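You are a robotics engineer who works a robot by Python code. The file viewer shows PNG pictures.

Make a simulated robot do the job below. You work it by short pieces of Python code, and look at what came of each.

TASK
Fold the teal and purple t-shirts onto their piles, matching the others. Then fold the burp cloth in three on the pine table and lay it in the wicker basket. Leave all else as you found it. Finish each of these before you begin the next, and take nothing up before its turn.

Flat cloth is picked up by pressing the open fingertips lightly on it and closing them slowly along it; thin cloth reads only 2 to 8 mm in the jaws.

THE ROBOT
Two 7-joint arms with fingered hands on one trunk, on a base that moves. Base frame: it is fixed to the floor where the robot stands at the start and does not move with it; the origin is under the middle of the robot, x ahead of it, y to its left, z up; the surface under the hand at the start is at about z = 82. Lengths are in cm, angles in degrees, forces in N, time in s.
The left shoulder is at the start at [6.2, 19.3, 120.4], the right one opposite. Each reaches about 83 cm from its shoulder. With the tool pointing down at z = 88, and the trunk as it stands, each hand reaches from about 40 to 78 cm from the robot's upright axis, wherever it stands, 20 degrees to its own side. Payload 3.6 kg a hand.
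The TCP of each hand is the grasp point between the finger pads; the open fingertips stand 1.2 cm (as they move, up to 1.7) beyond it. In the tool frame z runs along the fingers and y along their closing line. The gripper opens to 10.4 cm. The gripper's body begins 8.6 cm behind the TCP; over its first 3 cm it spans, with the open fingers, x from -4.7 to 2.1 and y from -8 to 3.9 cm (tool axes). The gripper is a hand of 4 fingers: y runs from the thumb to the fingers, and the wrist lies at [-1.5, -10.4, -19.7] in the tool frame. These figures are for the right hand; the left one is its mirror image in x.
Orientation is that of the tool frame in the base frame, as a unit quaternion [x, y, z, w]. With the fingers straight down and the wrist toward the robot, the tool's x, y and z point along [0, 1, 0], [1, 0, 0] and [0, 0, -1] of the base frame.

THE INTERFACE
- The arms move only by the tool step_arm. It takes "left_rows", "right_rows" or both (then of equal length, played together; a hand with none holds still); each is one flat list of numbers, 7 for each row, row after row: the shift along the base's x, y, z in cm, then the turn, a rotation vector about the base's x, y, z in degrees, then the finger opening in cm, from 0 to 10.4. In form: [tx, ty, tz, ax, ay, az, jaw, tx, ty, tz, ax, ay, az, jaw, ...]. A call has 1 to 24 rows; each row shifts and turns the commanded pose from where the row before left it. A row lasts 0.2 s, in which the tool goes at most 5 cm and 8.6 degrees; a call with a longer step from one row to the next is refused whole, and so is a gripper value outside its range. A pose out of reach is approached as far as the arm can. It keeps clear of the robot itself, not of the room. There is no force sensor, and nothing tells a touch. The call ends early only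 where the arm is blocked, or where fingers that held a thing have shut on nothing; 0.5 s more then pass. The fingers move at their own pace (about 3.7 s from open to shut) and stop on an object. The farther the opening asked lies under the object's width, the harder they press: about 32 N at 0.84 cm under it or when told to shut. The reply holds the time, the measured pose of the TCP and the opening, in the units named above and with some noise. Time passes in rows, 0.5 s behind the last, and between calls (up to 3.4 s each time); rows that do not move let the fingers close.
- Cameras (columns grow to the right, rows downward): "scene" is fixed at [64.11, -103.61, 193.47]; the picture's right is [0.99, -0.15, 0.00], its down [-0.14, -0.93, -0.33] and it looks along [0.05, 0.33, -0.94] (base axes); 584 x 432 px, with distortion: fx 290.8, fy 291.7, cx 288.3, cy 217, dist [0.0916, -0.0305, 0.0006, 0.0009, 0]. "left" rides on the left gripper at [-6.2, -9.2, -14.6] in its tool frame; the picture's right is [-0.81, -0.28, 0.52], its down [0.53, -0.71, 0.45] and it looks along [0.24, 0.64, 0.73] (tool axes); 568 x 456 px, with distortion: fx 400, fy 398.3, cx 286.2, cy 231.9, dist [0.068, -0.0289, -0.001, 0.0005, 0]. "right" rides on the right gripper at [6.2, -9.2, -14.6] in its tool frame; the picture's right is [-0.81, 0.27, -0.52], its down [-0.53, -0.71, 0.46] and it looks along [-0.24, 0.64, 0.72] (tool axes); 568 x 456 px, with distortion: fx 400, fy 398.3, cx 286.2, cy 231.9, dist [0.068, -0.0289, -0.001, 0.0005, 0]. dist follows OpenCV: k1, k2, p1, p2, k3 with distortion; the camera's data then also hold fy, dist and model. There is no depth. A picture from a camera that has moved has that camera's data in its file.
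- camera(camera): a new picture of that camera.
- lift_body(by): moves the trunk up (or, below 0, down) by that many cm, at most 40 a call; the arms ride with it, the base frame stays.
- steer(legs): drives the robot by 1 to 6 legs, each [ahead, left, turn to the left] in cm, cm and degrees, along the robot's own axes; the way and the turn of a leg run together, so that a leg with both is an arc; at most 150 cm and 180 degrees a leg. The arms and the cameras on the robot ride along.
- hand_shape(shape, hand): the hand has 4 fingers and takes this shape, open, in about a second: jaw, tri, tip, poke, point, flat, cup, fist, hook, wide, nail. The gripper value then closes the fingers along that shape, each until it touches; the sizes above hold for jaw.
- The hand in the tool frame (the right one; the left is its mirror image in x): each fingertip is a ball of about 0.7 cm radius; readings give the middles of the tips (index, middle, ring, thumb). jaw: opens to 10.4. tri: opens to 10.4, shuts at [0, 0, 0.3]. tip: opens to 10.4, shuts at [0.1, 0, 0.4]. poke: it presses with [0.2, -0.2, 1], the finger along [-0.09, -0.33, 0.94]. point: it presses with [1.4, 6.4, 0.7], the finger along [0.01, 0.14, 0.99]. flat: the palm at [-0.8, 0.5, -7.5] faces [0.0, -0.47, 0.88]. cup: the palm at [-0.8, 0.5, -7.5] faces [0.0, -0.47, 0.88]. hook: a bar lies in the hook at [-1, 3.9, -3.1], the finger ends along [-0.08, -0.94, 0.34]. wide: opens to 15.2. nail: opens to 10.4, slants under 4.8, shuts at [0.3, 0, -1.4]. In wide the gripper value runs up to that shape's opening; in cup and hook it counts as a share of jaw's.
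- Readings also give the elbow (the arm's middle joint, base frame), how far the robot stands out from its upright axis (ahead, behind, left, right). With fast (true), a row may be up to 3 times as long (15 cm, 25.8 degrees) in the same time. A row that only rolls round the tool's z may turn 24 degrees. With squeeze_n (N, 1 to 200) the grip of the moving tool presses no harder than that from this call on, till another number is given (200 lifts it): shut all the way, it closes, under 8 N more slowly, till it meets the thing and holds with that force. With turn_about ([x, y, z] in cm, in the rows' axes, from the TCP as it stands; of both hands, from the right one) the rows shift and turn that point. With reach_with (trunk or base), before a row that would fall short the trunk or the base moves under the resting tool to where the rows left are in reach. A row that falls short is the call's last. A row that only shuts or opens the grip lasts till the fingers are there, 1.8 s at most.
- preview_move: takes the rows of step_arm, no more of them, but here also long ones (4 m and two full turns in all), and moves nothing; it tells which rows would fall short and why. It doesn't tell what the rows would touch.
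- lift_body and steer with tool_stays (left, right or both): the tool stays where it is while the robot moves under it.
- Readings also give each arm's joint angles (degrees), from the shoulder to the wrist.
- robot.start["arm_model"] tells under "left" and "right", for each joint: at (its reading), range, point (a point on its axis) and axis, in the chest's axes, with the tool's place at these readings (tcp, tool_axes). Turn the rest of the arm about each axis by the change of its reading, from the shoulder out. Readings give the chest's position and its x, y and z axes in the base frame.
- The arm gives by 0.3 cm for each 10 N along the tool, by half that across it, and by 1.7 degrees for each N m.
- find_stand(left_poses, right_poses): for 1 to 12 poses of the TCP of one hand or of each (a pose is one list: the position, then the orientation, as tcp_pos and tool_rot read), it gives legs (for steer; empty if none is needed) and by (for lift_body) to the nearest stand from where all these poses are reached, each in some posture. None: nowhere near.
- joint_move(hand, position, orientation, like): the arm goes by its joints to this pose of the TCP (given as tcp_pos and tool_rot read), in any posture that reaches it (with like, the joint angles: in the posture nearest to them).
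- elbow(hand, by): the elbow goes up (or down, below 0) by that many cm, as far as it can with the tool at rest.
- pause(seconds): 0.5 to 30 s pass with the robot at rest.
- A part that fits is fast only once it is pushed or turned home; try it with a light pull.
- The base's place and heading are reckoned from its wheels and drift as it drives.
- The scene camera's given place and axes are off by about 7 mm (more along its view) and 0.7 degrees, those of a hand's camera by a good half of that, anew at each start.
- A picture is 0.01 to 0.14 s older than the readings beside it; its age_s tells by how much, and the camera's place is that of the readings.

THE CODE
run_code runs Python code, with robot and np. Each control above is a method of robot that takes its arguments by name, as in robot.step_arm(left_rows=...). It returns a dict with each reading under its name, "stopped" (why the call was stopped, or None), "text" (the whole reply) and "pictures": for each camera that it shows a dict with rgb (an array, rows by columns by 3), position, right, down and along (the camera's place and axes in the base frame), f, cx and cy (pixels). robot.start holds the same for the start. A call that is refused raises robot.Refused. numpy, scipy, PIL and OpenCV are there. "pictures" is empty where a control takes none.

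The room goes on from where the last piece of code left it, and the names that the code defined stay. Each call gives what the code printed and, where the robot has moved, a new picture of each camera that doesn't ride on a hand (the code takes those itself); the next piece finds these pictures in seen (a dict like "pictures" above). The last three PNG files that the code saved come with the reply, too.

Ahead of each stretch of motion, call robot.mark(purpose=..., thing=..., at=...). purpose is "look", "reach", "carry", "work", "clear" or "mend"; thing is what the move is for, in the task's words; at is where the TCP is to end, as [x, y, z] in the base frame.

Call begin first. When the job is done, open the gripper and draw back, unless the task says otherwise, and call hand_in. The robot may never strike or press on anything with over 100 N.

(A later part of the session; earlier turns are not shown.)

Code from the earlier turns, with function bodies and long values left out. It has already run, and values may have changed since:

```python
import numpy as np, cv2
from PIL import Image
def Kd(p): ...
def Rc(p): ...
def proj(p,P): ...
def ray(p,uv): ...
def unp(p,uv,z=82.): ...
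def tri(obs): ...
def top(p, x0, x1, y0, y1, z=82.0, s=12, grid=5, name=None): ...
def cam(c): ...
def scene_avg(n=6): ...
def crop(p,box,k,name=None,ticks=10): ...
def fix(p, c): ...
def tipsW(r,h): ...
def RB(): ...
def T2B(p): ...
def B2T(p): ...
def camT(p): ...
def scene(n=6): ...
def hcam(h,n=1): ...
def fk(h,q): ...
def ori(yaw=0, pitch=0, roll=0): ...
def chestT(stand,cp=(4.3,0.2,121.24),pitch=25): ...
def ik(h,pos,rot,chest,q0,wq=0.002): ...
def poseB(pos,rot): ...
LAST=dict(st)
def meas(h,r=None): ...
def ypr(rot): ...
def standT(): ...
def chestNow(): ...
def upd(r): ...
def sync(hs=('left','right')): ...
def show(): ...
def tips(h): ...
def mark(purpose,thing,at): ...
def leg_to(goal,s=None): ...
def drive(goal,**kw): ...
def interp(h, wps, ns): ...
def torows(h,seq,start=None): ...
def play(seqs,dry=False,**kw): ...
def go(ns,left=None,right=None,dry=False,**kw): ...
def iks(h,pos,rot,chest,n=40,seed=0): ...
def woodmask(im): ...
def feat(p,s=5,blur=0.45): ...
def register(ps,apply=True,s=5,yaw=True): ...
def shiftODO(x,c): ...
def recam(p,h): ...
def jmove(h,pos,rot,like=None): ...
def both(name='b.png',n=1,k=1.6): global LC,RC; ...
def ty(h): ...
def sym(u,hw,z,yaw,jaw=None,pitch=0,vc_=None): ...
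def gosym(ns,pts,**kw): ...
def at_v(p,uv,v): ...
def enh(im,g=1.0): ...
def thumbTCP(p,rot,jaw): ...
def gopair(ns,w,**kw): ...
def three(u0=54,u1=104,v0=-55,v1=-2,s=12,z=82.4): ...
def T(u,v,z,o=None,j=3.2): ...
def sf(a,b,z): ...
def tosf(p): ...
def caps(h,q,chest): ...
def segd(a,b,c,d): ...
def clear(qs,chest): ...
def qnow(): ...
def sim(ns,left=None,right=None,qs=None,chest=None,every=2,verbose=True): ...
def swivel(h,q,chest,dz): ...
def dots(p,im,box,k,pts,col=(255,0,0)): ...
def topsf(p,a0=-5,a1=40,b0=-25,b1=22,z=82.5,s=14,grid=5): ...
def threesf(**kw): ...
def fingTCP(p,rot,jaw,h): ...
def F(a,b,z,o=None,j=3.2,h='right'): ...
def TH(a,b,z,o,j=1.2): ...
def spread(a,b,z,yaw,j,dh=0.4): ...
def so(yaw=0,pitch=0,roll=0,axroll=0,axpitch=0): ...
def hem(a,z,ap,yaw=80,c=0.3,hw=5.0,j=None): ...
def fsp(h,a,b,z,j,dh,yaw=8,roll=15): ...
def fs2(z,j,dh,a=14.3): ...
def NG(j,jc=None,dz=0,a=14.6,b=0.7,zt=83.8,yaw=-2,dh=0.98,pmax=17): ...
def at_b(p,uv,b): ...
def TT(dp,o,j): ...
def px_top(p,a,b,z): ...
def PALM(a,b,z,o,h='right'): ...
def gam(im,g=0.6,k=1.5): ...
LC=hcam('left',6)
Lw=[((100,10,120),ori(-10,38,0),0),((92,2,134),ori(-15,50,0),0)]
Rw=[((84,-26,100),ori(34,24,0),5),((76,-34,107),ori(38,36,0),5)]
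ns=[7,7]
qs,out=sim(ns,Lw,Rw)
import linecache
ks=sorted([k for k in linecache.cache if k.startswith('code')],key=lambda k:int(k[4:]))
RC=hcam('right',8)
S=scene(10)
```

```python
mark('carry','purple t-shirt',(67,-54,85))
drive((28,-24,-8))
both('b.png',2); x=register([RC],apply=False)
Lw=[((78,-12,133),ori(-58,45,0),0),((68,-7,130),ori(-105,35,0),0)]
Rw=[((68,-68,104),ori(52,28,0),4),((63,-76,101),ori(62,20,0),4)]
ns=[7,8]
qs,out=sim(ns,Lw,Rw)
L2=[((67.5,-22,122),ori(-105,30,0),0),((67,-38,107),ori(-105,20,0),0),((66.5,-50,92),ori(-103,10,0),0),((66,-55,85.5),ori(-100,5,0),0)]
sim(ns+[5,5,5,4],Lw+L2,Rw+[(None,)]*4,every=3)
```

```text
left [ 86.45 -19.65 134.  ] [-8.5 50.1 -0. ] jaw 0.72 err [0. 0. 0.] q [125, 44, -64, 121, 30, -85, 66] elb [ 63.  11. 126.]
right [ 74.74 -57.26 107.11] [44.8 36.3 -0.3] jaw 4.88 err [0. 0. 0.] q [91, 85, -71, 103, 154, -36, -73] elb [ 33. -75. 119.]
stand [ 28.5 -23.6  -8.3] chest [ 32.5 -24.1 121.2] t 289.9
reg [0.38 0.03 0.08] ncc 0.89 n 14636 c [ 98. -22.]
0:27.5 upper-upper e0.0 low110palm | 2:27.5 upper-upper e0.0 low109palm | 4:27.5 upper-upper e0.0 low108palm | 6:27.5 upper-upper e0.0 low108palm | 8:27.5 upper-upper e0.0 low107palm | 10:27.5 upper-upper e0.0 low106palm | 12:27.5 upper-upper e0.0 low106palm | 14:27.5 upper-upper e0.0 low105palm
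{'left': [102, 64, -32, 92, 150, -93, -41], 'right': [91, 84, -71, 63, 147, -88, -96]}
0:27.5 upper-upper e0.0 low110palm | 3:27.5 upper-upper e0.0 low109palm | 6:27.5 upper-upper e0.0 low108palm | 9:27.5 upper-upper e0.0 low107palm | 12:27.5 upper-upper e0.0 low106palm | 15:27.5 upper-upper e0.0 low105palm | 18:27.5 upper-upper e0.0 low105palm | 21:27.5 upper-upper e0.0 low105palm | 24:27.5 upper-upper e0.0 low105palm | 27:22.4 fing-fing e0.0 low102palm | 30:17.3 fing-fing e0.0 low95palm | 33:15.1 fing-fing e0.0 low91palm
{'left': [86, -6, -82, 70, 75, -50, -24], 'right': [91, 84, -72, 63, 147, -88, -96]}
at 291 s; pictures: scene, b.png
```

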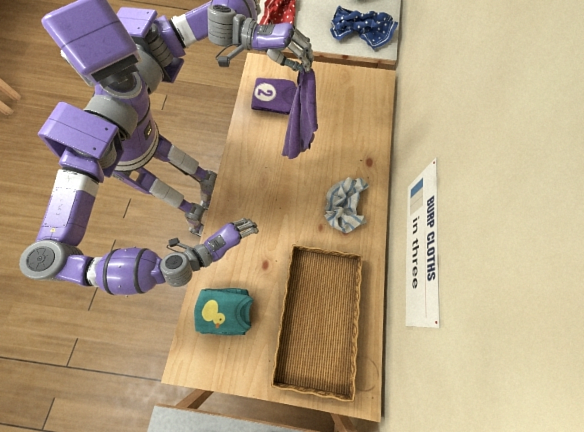

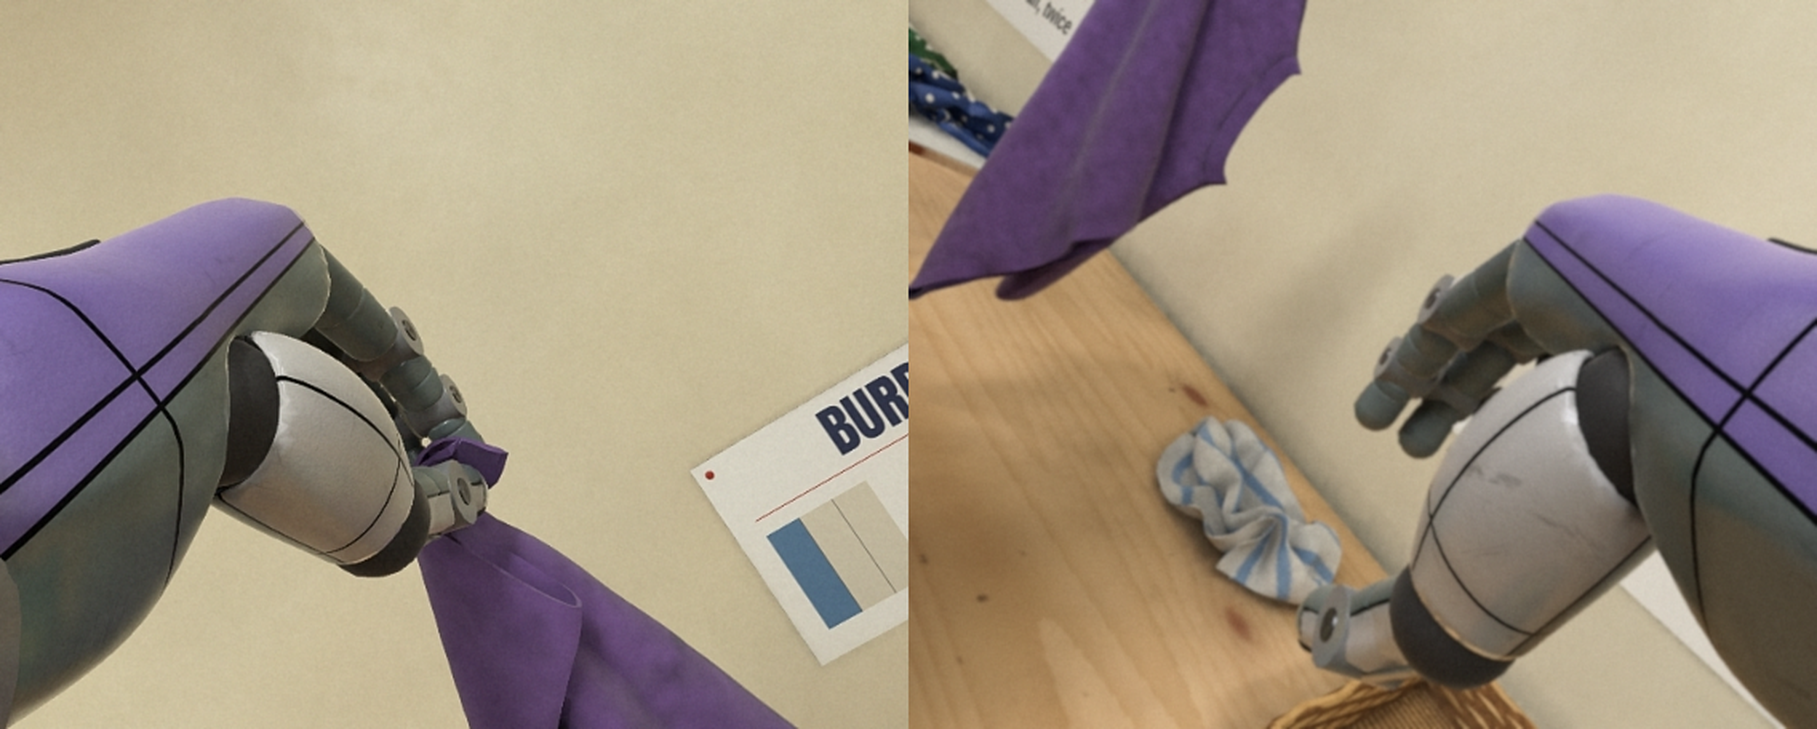

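```python
shiftODO(x[0],x[1]); sync()
Rw=[((70,-66,104),ori(46,28,0),4),((67,-72,102),ori(48,22,0),4)]
qs,out=sim(ns,Lw,Rw,every=5)
go(ns,Lw,Rw); both('b.png',3); S=scene(4); Image.fromarray(crop(S,(170,0,330,170),6)).save('a.png')
```

```text
4:27.5 upper-upper e0.0 low108palm | 9:27.5 upper-upper e0.0 low107palm | 14:27.5 upper-upper e0.0 low106palm
{'left': [96, 59, -20, 93, 145, -96, -35], 'right': [89, 91, -72, 82, 151, -64, -83]}
left [ 68.02  -7.13 129.95] [-105.2   34.9    0.3] jaw 0.7 err [ 0.02 -0.13 -0.05] q [108, 68, -41, 93, 155, -90, -45] elb [ 55.  21. 121.]
right [ 66.97 -72.12 101.95] [47.9 21.9 -0.1] jaw 4.13 err [-0.03 -0.12 -0.05] q [86, 91, -69, 82, 150, -64, -83] elb [ 30. -75. 120.]
stand [ 28.8 -23.7  -8.2] chest [ 33.  -24.3 121.2] t 295.0
at 298 s; pictures: scene, b.png, a.png
```

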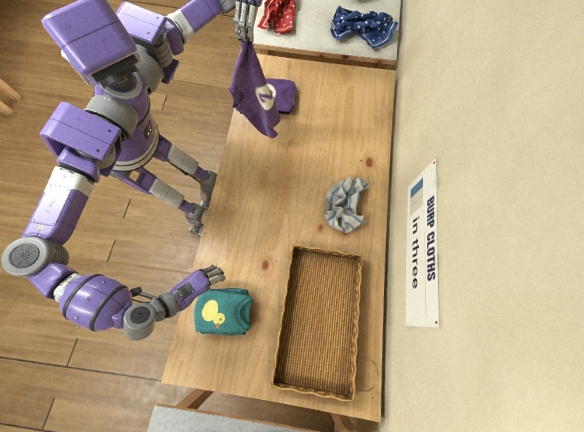

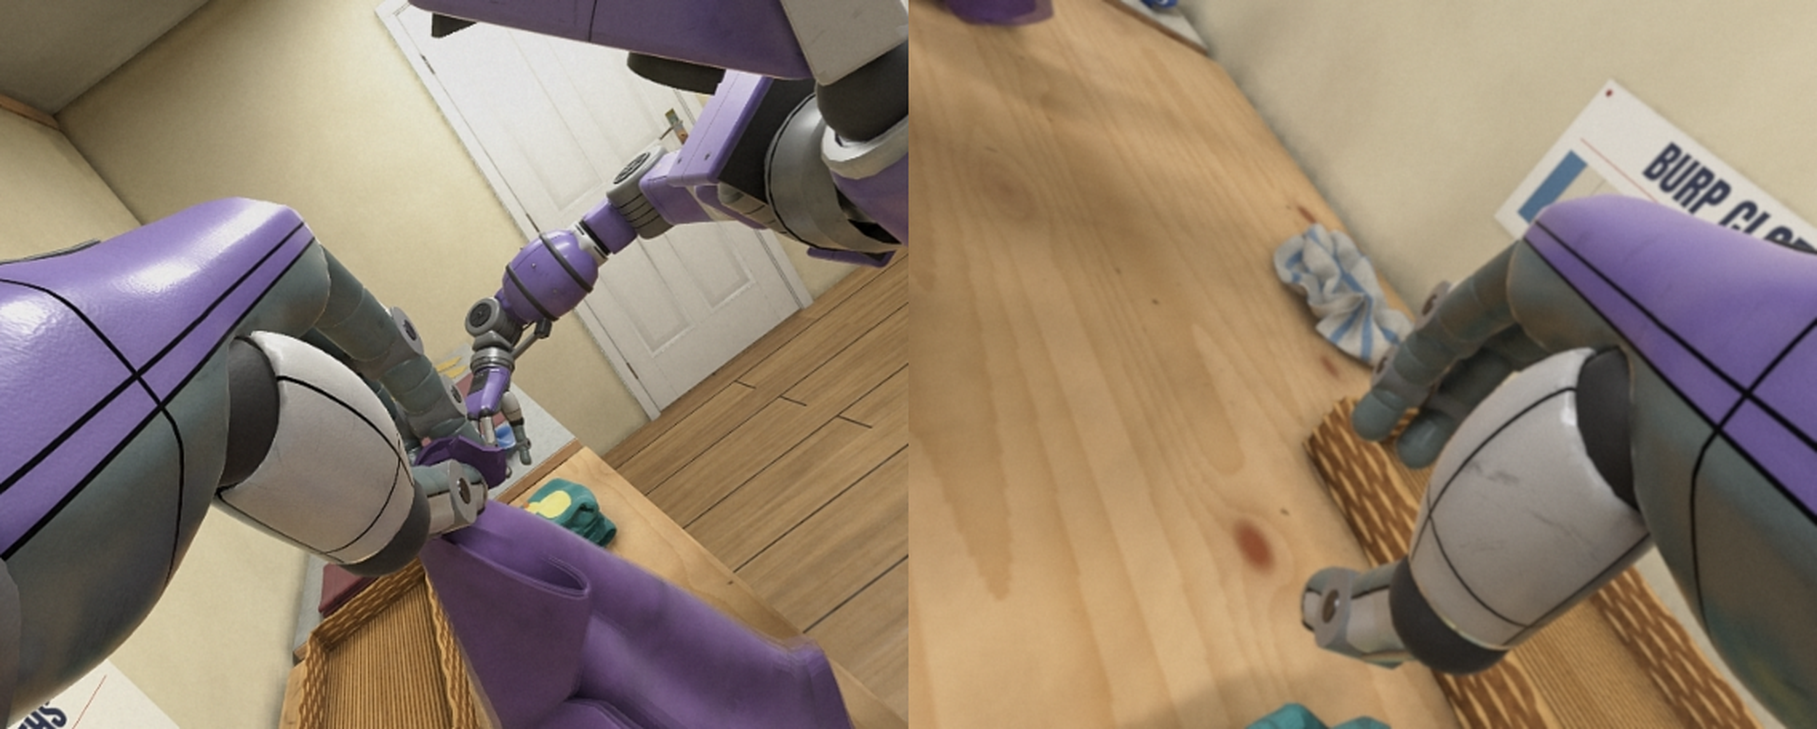

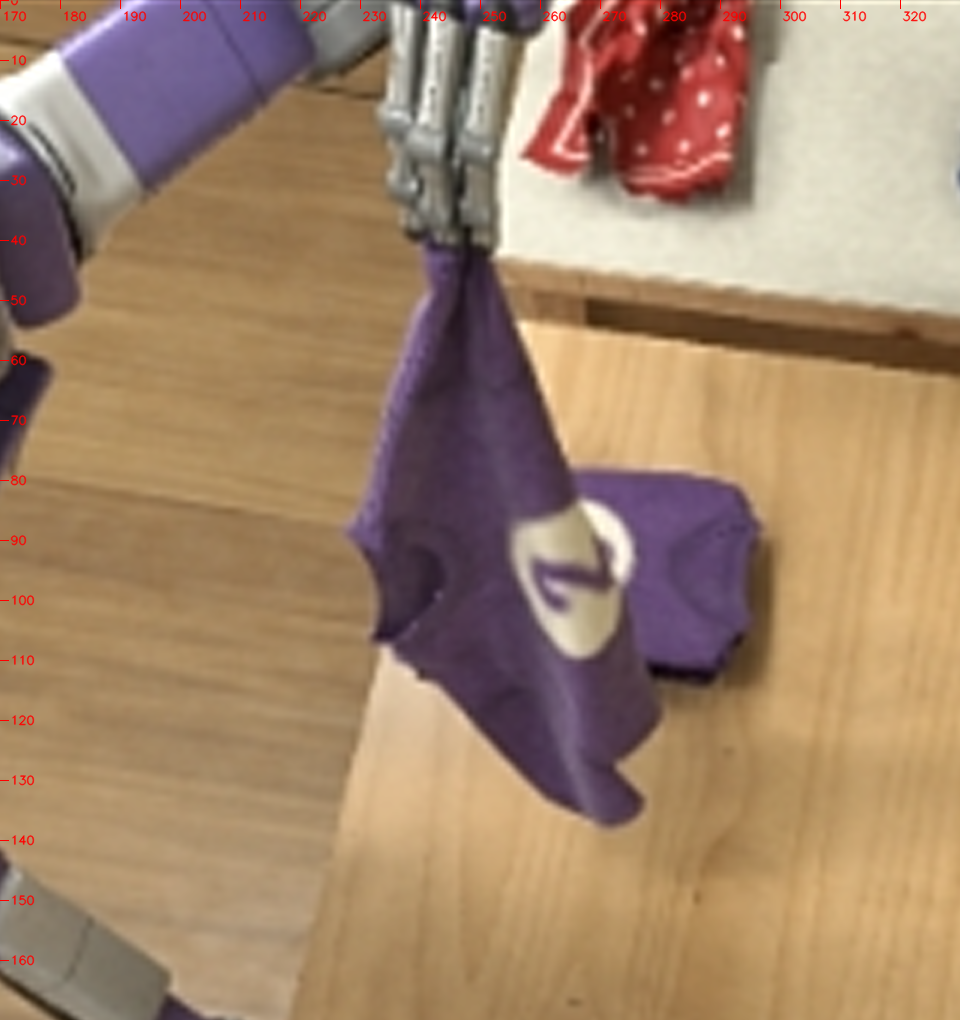

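```python
L2=[((68,-20,123),ori(-105,31,0),0),((68,-36,108),ori(-105,22,0),0),((68,-48,94),ori(-104,12,0),0),((68,-54,86),ori(-102,6,0),0)]
R2=[((66,-75,102),ori(50,20,0),4),((64,-78,102),ori(53,17,0),4),((63,-79,102),ori(55,15,0),4),(None,)]
ns=[6,6,6,5]
qs,out=sim(ns,L2,R2,every=3)
if max(o_[4] for o_ in out)<0.3 and min(o_[1] for o_ in out)>1:
    go(ns,L2,R2); both('b.png',3); S=scene(6); three(52,104,-62,2,s=10,z=83)
```

```text
1:27.5 upper-upper e0.0 low106palm | 4:27.5 upper-upper e0.0 low106palm | 7:27.5 upper-upper e0.0 low106palm | 10:27.5 upper-upper e0.0 low107palm | 13:27.5 upper-upper e0.0 low107palm | 16:25.3 fing-fing e0.0 low101palm | 19:21.4 fing-fing e0.0 low96palm | 22:19.2 fing-fing e0.0 low91palm
{'left': [93, -4, -90, 69, 89, -44, -30], 'right': [90, 86, -67, 63, 141, -86, -89]}
left [ 68.04 -54.09  85.97] [-102.1    6.    -0.2] jaw 0.62 err [ 0.04 -0.09 -0.03] q [93, -4, -90, 68, 90, -44, -31] elb [ 65. -15. 109.]
right [ 63.03 -79.05 102.02] [54.7 15.1 -0. ] jaw 4.13 err [ 0.03 -0.05  0.02] q [89, 86, -66, 63, 141, -86, -89] elb [ 32. -75. 119.]
stand [ 28.8 -23.7  -8.2] chest [ 33.  -24.2 121.2] t 302.7
at 303 s; pictures: scene, b.png, a.png
```

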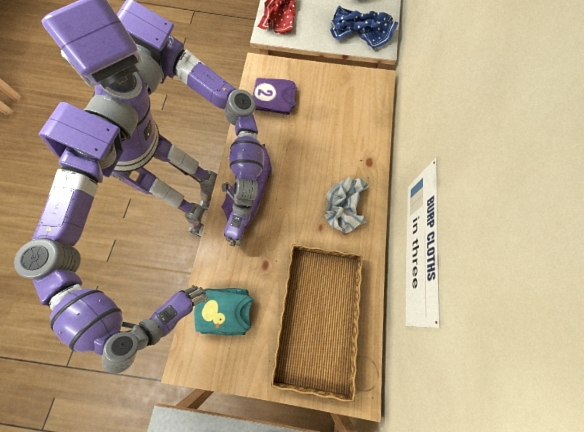

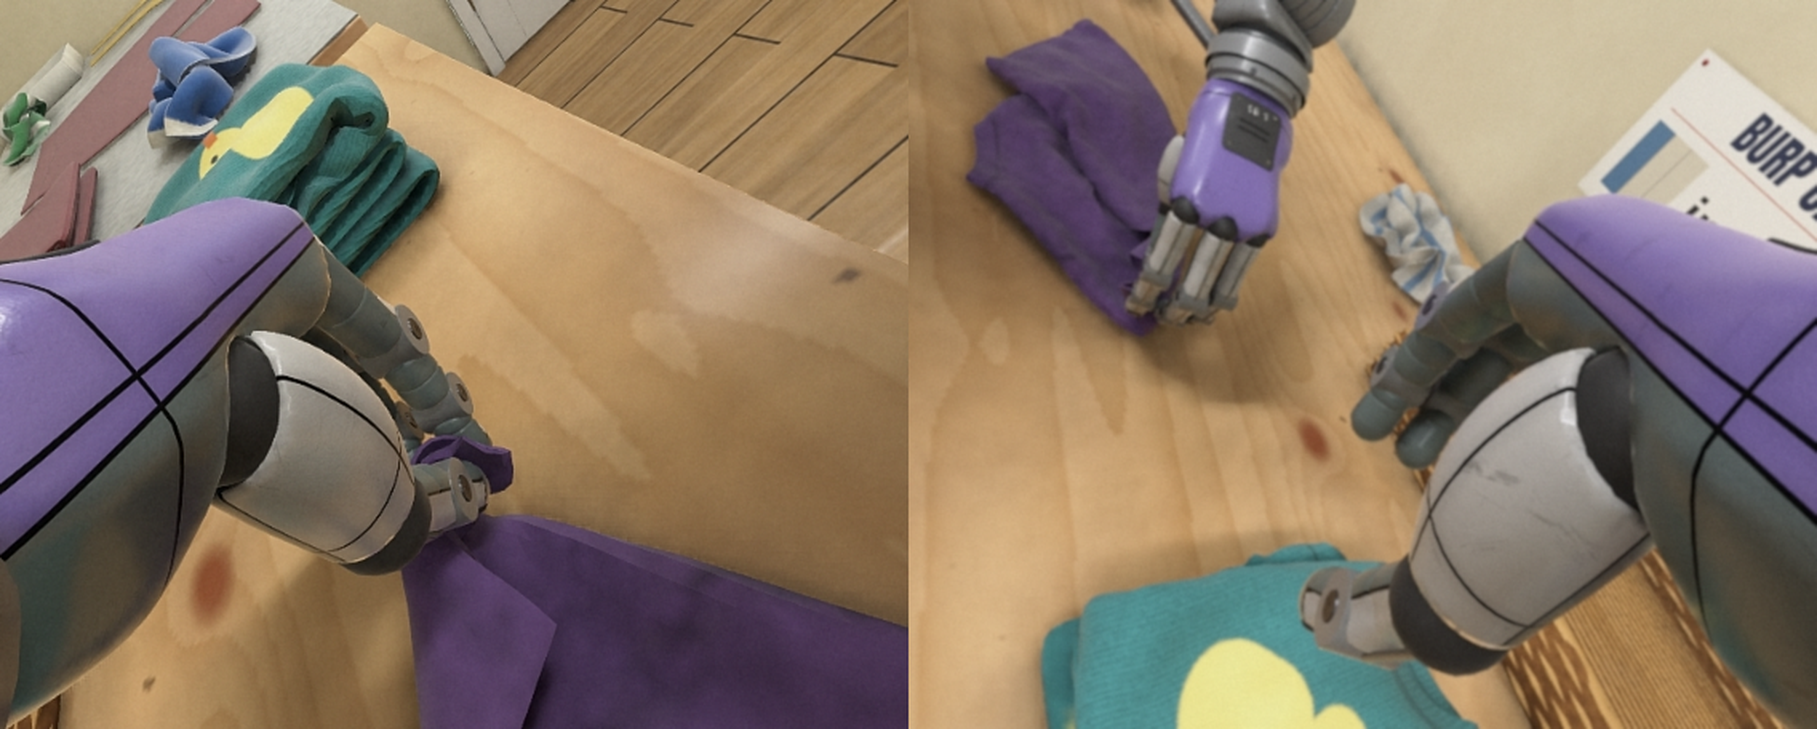

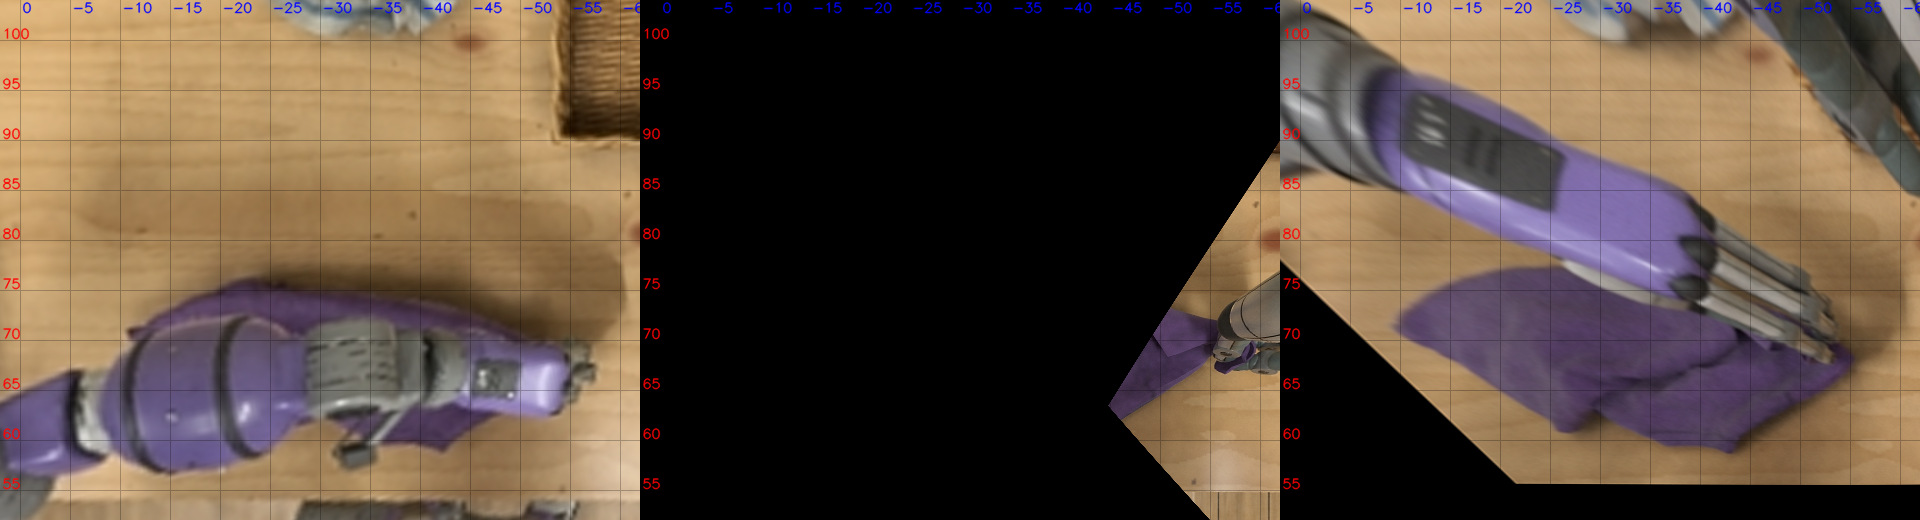

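```python
mark('clear','purple t-shirt',(68,-54,90))
go([3,4],left=[((68,-55,84.6),ori(-102,4,0),0),((68,-55,84.6),None,3)])
mark('reach','purple t-shirt',(71,-10,84))
Lw=[((68,-55,89),ori(-100,4,0),3.2),((69,-32,97),ori(-62,2,0),3.2),((70,-4,97),ori(-15,-3,0),3.2)]
Rw=[((63,-77,101),ori(54,14,0),4),((65,-64,99),ori(38,8,0),3.6),((66,-44,97),ori(15,-3,0),3.2)]
ns=[3,7,8]
qs,out=sim(ns,Lw,Rw,every=2)
if max(o_[4] for o_ in out)<0.3 and min(o_[1] for o_ in out)>1:
    go(ns,Lw,Rw); both('b.png',4); S=scene(6); three(52,90,-62,2,s=10,z=83)
```

```text
left [ 68.06 -55.09  84.62] [-1.021e+02  4.000e+00  1.000e-01] jaw 3.06 err [ 0.06 -0.09  0.02] q [92, -8, -90, 63, 89, -45, -32] elb [ 64. -16. 109.]
right [ 63.02 -79.07 102.  ] [54.7 15.1 -0. ] jaw 4.13 err [ 0.02 -0.07 -0.  ] q [89, 86, -65, 63, 141, -86, -89] elb [ 32. -75. 119.]
stand [ 28.8 -23.7  -8.2] chest [ 32.9 -24.3 121.2] t 305.2
1:16.2 fing-fing e0.0 low93palm | 3:14.3 fing-fing e0.0 low96palm | 5:16.4 fing-fing e0.0 low99palm | 7:20.9 fing-fing e0.0 low101palm | 9:25.0 fing-fing e0.0 low102palm | 11:27.2 cam-upper e0.0 low102palm | 13:27.5 upper-upper e0.0 low102palm | 15:27.5 upper-upper e0.0 low102palm | 17:27.5 upper-upper e0.0 low103palm
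{'left': [99, 87, -81, 143, 56, -65, 57], 'right': [87, 65, -66, 141, 55, -75, 51]}
left [70.05 -4.1  96.97] [-15.1  -3.   -0.3] jaw 3.31 err [ 0.05 -0.1  -0.03] q [107, 87, -90, 143, 56, -65, 57] elb [ 47.  25. 120.]
right [ 66.03 -44.1   97.01] [15.  -2.9 -0.1] jaw 3.29 err [ 0.03 -0.1   0.01] q [87, 65, -66, 141, 55, -75, 51] elb [ 42. -72. 114.]
stand [ 28.8 -23.7  -8.2] chest [ 32.9 -24.3 121.2] t 309.2
at 309 s; pictures: scene, b.png, a.png
```

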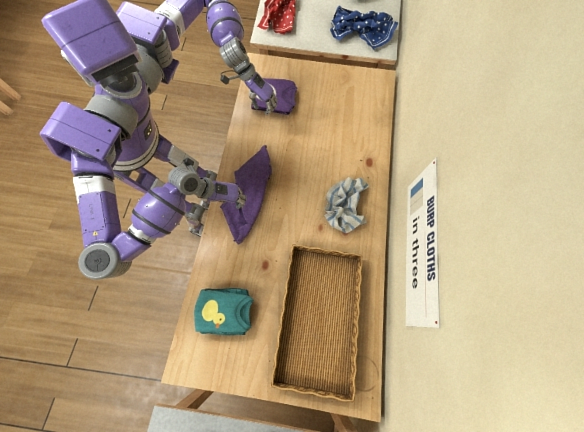

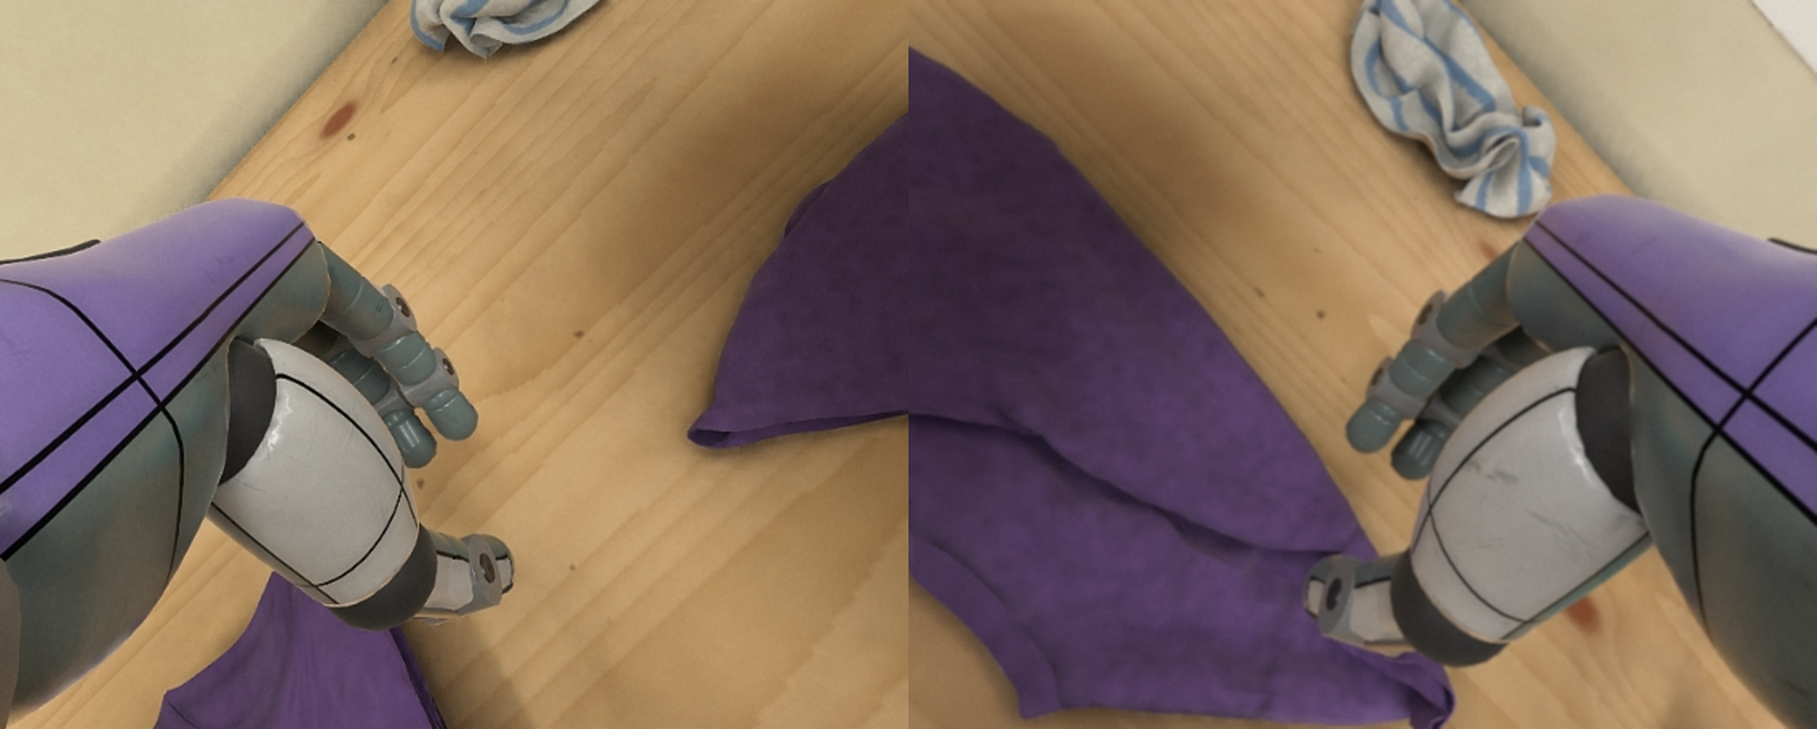

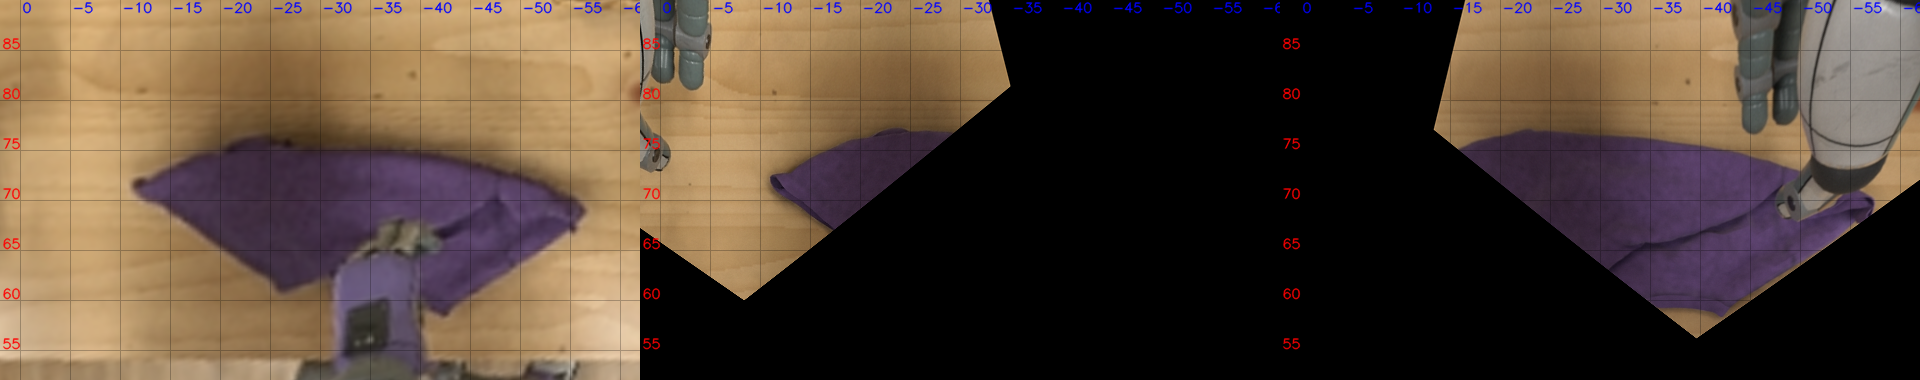

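```python
Image.fromarray(np.hstack([gam(top(p,64,80,-25,-7,z=83,s=45,grid=1),0.6) for p in (S,LC)])).save('a.png')
Image.fromarray(gam(crop(LC,(410,200,568,300),8),0.5)).save('b.png')
print(LC['position'])
```

```text
[ 60.22991504  -7.81630087 112.21680249]
at 309 s; pictures: a.png, b.png
```

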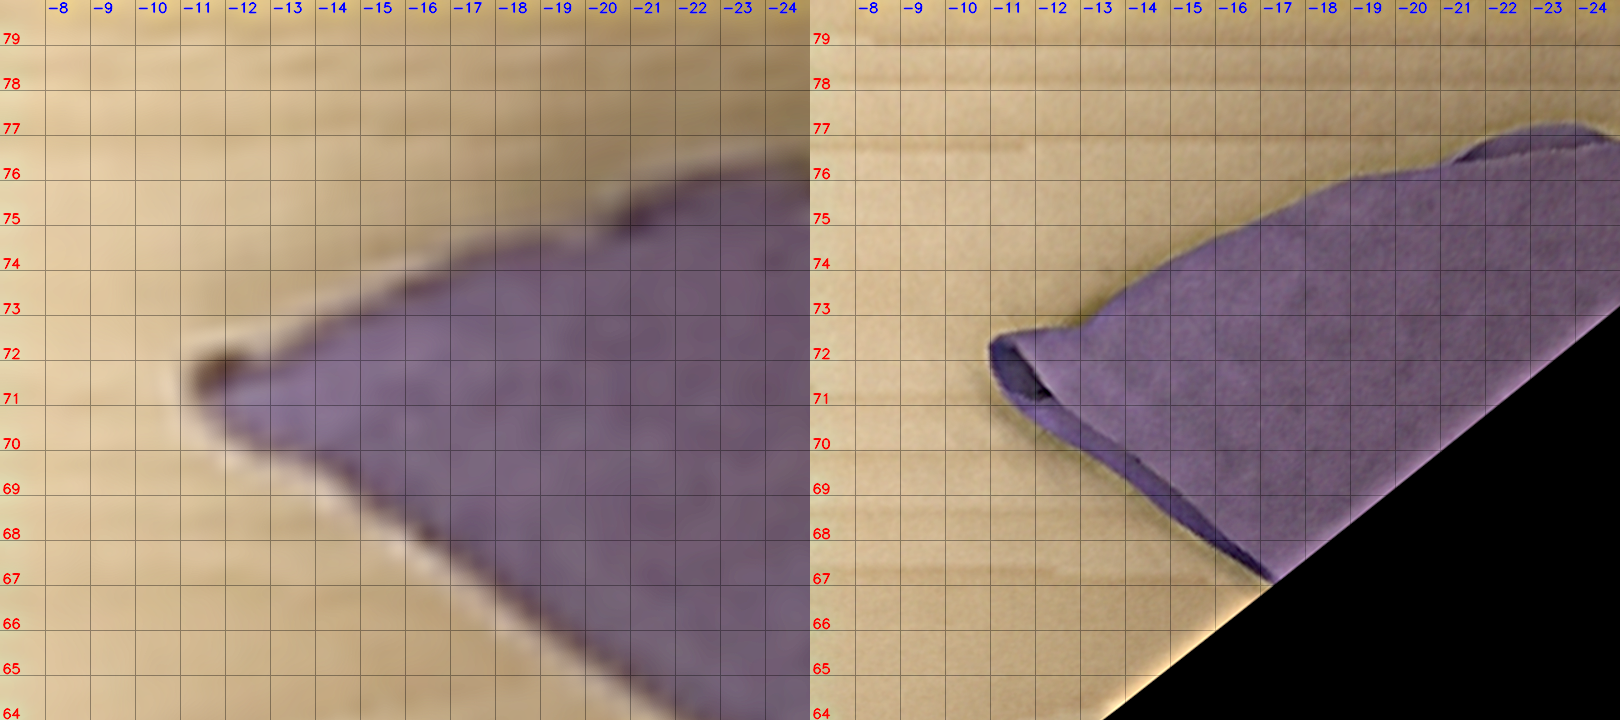

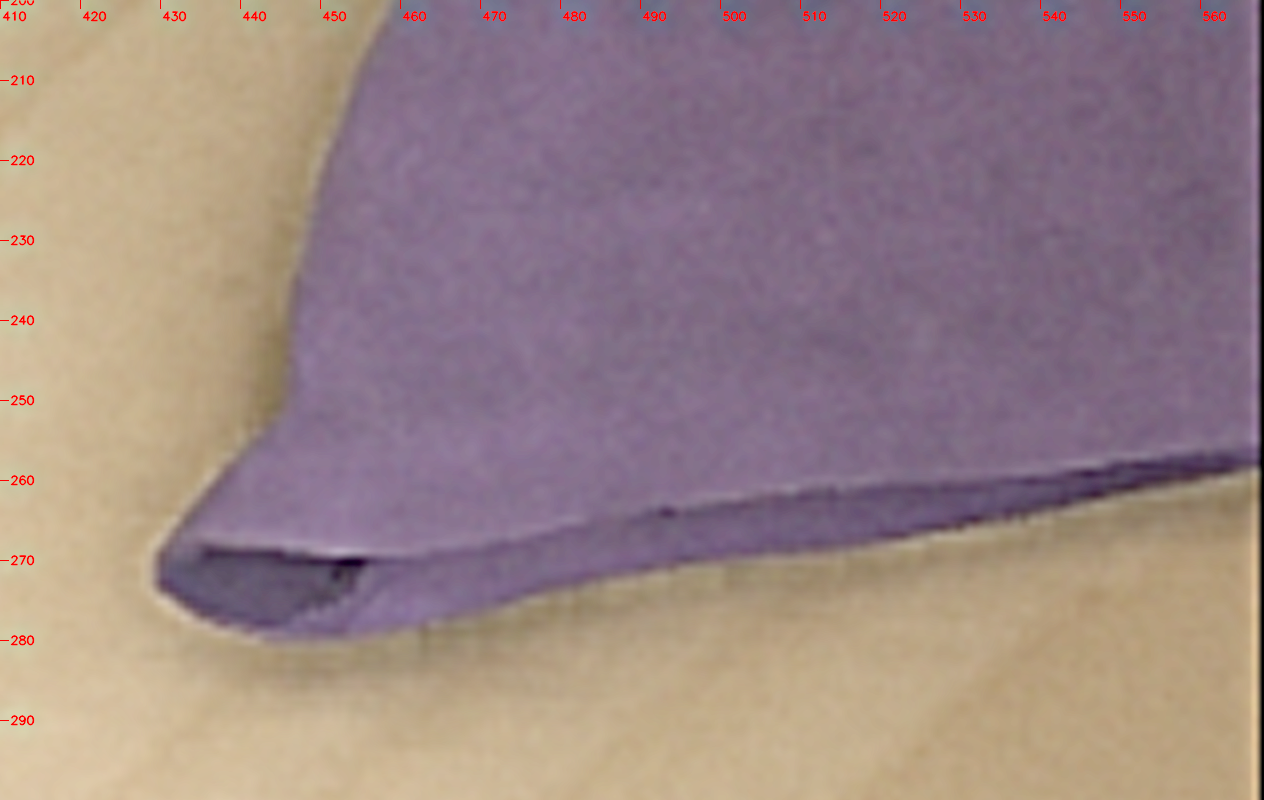

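```python
def FF(h,u,v,z,o,j,jc=None,x=0.2):
    sg=1 if h=='left' else -1
    p=np.array([u,v,0.])-o.apply([x*sg,j/2+0.68,0.4]); p[2]=z
    return (p,o,j if jc is None else jc)
def TF(u,v,z,o,j,jc=None):
    p=thumbTCP([u,v,0],o,j); p[2]=z
    return (p,o,j if jc is None else jc)
o=ori(-82,0,0)
Lw=[FF('left',71.5,-11.5,90,ori(-60,0,0),3.0),FF('left',71.5,-13.1,85.5,o,3.0),FF('left',71.5,-13.1,83.1,o,3.0)]
Rw=[((68,-46,96),ori(20,0,0),3.2),((69,-47,95),ori(24,2,0),3.2),(None,)]
ns=[6,4,4]
qs,out=sim(ns,Lw,Rw,every=3)
go(ns,Lw,Rw)
go([7,2,2],left=[FF('left',71.5,-13.1,83.12,o,0.4),FF('left',71.5,-13.1,83.15,o,0.3,0),(None,)],squeeze_n=22)
print(LAST['left_fingertips']); both('c.png',2)
mark('work','purple t-shirt',(96,-8,85))
go([5],left=[((74,-13,91),ori(-70,3,0),0)])
both('b.png',2); S=scene(4); three(52,90,-62,2,s=10,z=83)
```

```text
1:27.5 upper-upper e0.0 low100palm | 4:27.5 upper-upper e0.0 low97palm | 7:27.5 upper-upper e0.0 low93palm | 10:27.5 upper-upper e0.0 low90palm | 13:27.5 upper-upper e0.0 low89palm
{'left': [93, 68, -98, 113, 96, -36, -41], 'right': [83, 71, -67, 133, 57, -57, 33]}
left [ 71.1  -11.2   83.34] [-82.1   0.3   0. ] jaw 3.09 err [ 0.1  -0.23  0.24] q [96, 68, -100, 112, 97, -35, -41] elb [ 55.  20. 115.]
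right [ 69.01 -47.16  95.01] [23.7  2.  -0.4] jaw 3.28 err [ 0.01 -0.16  0.01] q [82, 71, -67, 133, 57, -57, 33] elb [ 39. -74. 114.]
stand [ 28.8 -23.7  -8.2] chest [ 32.9 -24.3 121.2] t 312.3
left [ 71.26 -12.48  83.28] [-82.1   0.2  -0.1] jaw 0.23 err [ 0.07 -0.17  0.13] q [96, 66, -100, 112, 95, -35, -38] elb [ 56.  19. 115.]
right [ 69.02 -47.15  95.  ] [23.7  2.  -0.4] jaw 3.28 err [ 0.02 -0.15 -0.  ] q [82, 71, -67, 133, 57, -57, 33] elb [ 39. -74. 114.]
stand [ 28.8 -23.7  -8.2] chest [ 32.9 -24.3 121.2] t 314.9
[[-0.53, 0.81, 0.26], [1.0, 0.19, 0.15], [2.68, 0.32, -0.03], [0.08, 0.22, -0.07]]
left [ 74.07 -13.11  90.96] [-70.1   2.8  -0.1] jaw 0.0 err [ 0.07 -0.11 -0.04] q [104, 69, -97, 118, 90, -38, -18] elb [ 55.  21. 117.]
right [ 69.04 -47.15  94.99] [23.7  2.  -0.4] jaw 3.28 err [ 0.04 -0.15 -0.01] q [82, 71, -67, 132, 57, -57, 33] elb [ 39. -74. 114.]
stand [ 28.8 -23.7  -8.2] chest [ 32.9 -24.3 121.2] t 316.6
at 317 s; pictures: scene, c.png, b.png, a.png
```

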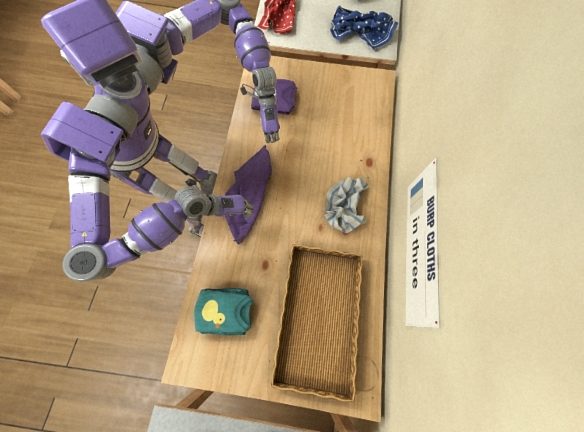

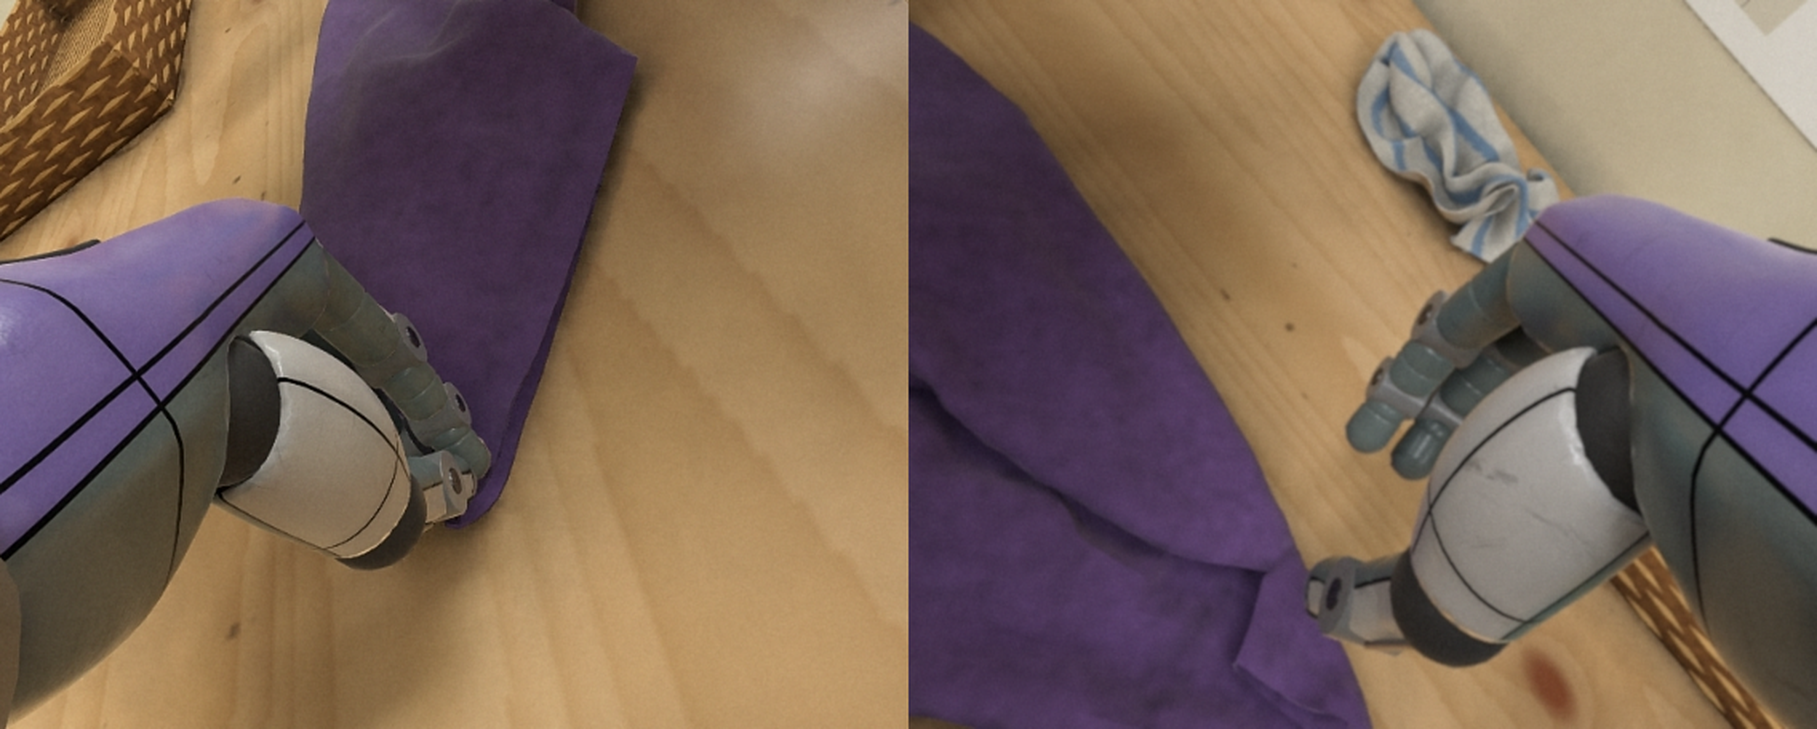

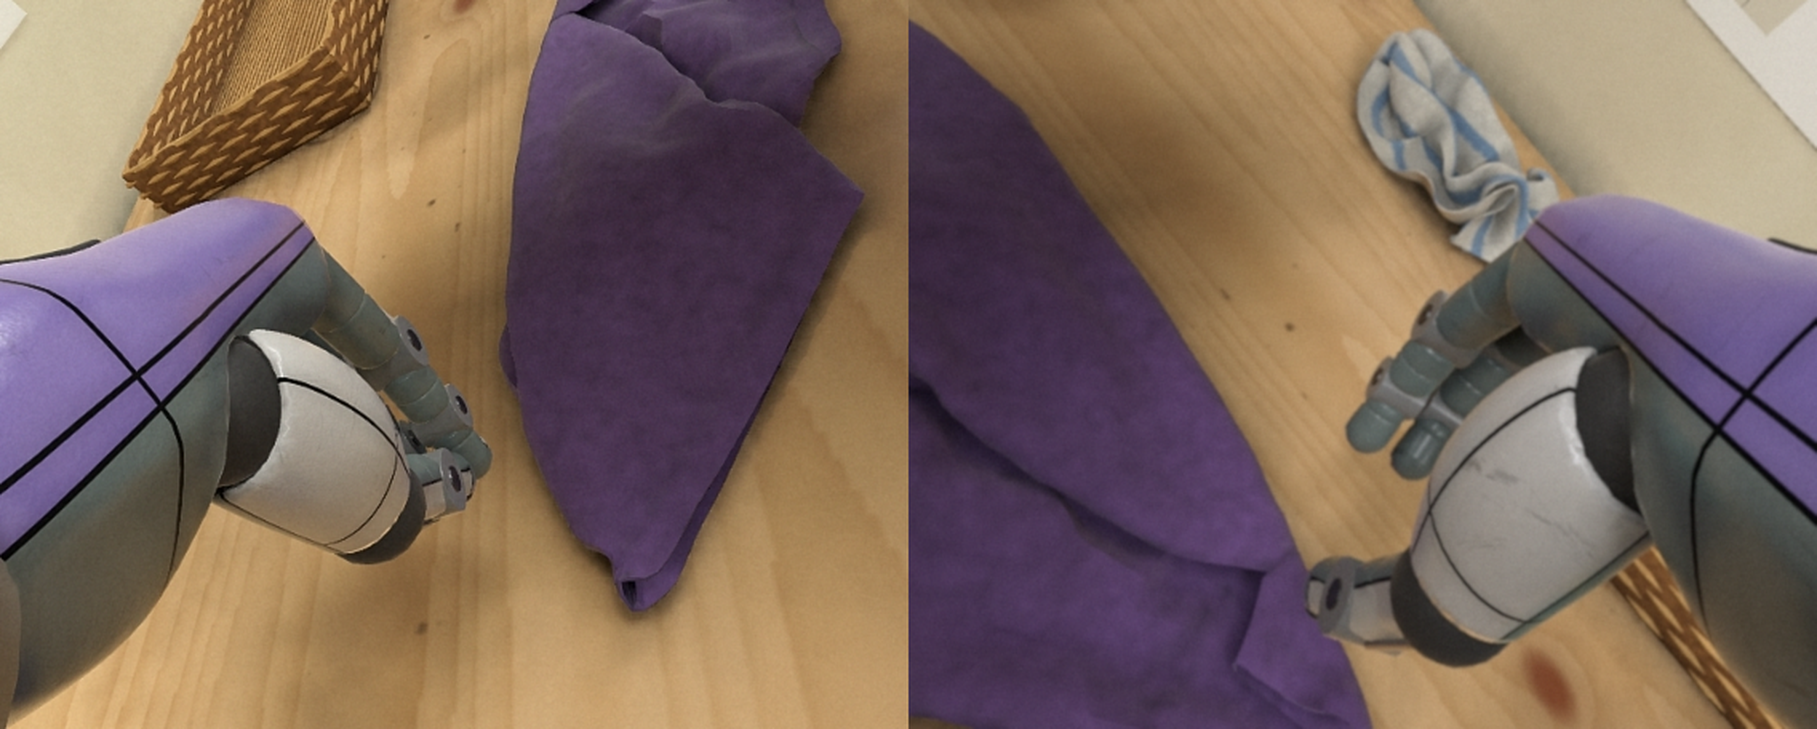

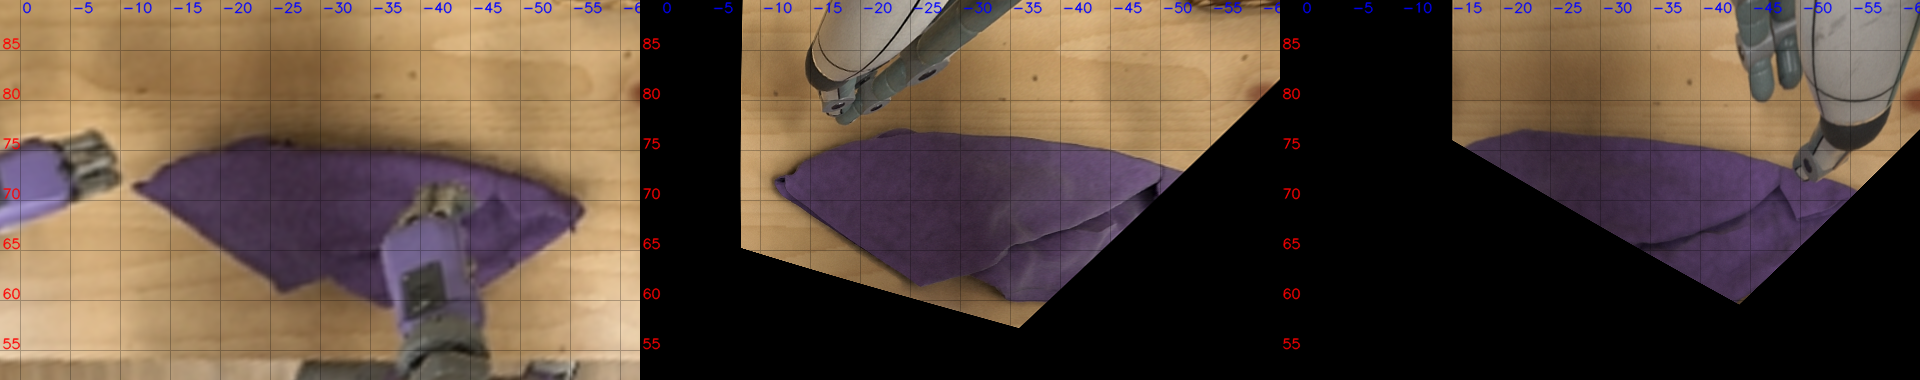

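```python
LC=hcam('left',8); S=scene(10)
Image.fromarray(np.hstack([gam(top(p,55,73,-38,-17,z=83,s=40,grid=1),0.6) for p in (S,LC)])).save('a.png')
Image.fromarray(gam(crop(LC,(330,0,568,240),5),0.5)).save('b.png')
print(LC['position'])
```

```text
[ 64.81103004  -5.81597313 105.23678228]
at 317 s; pictures: a.png, b.png
```

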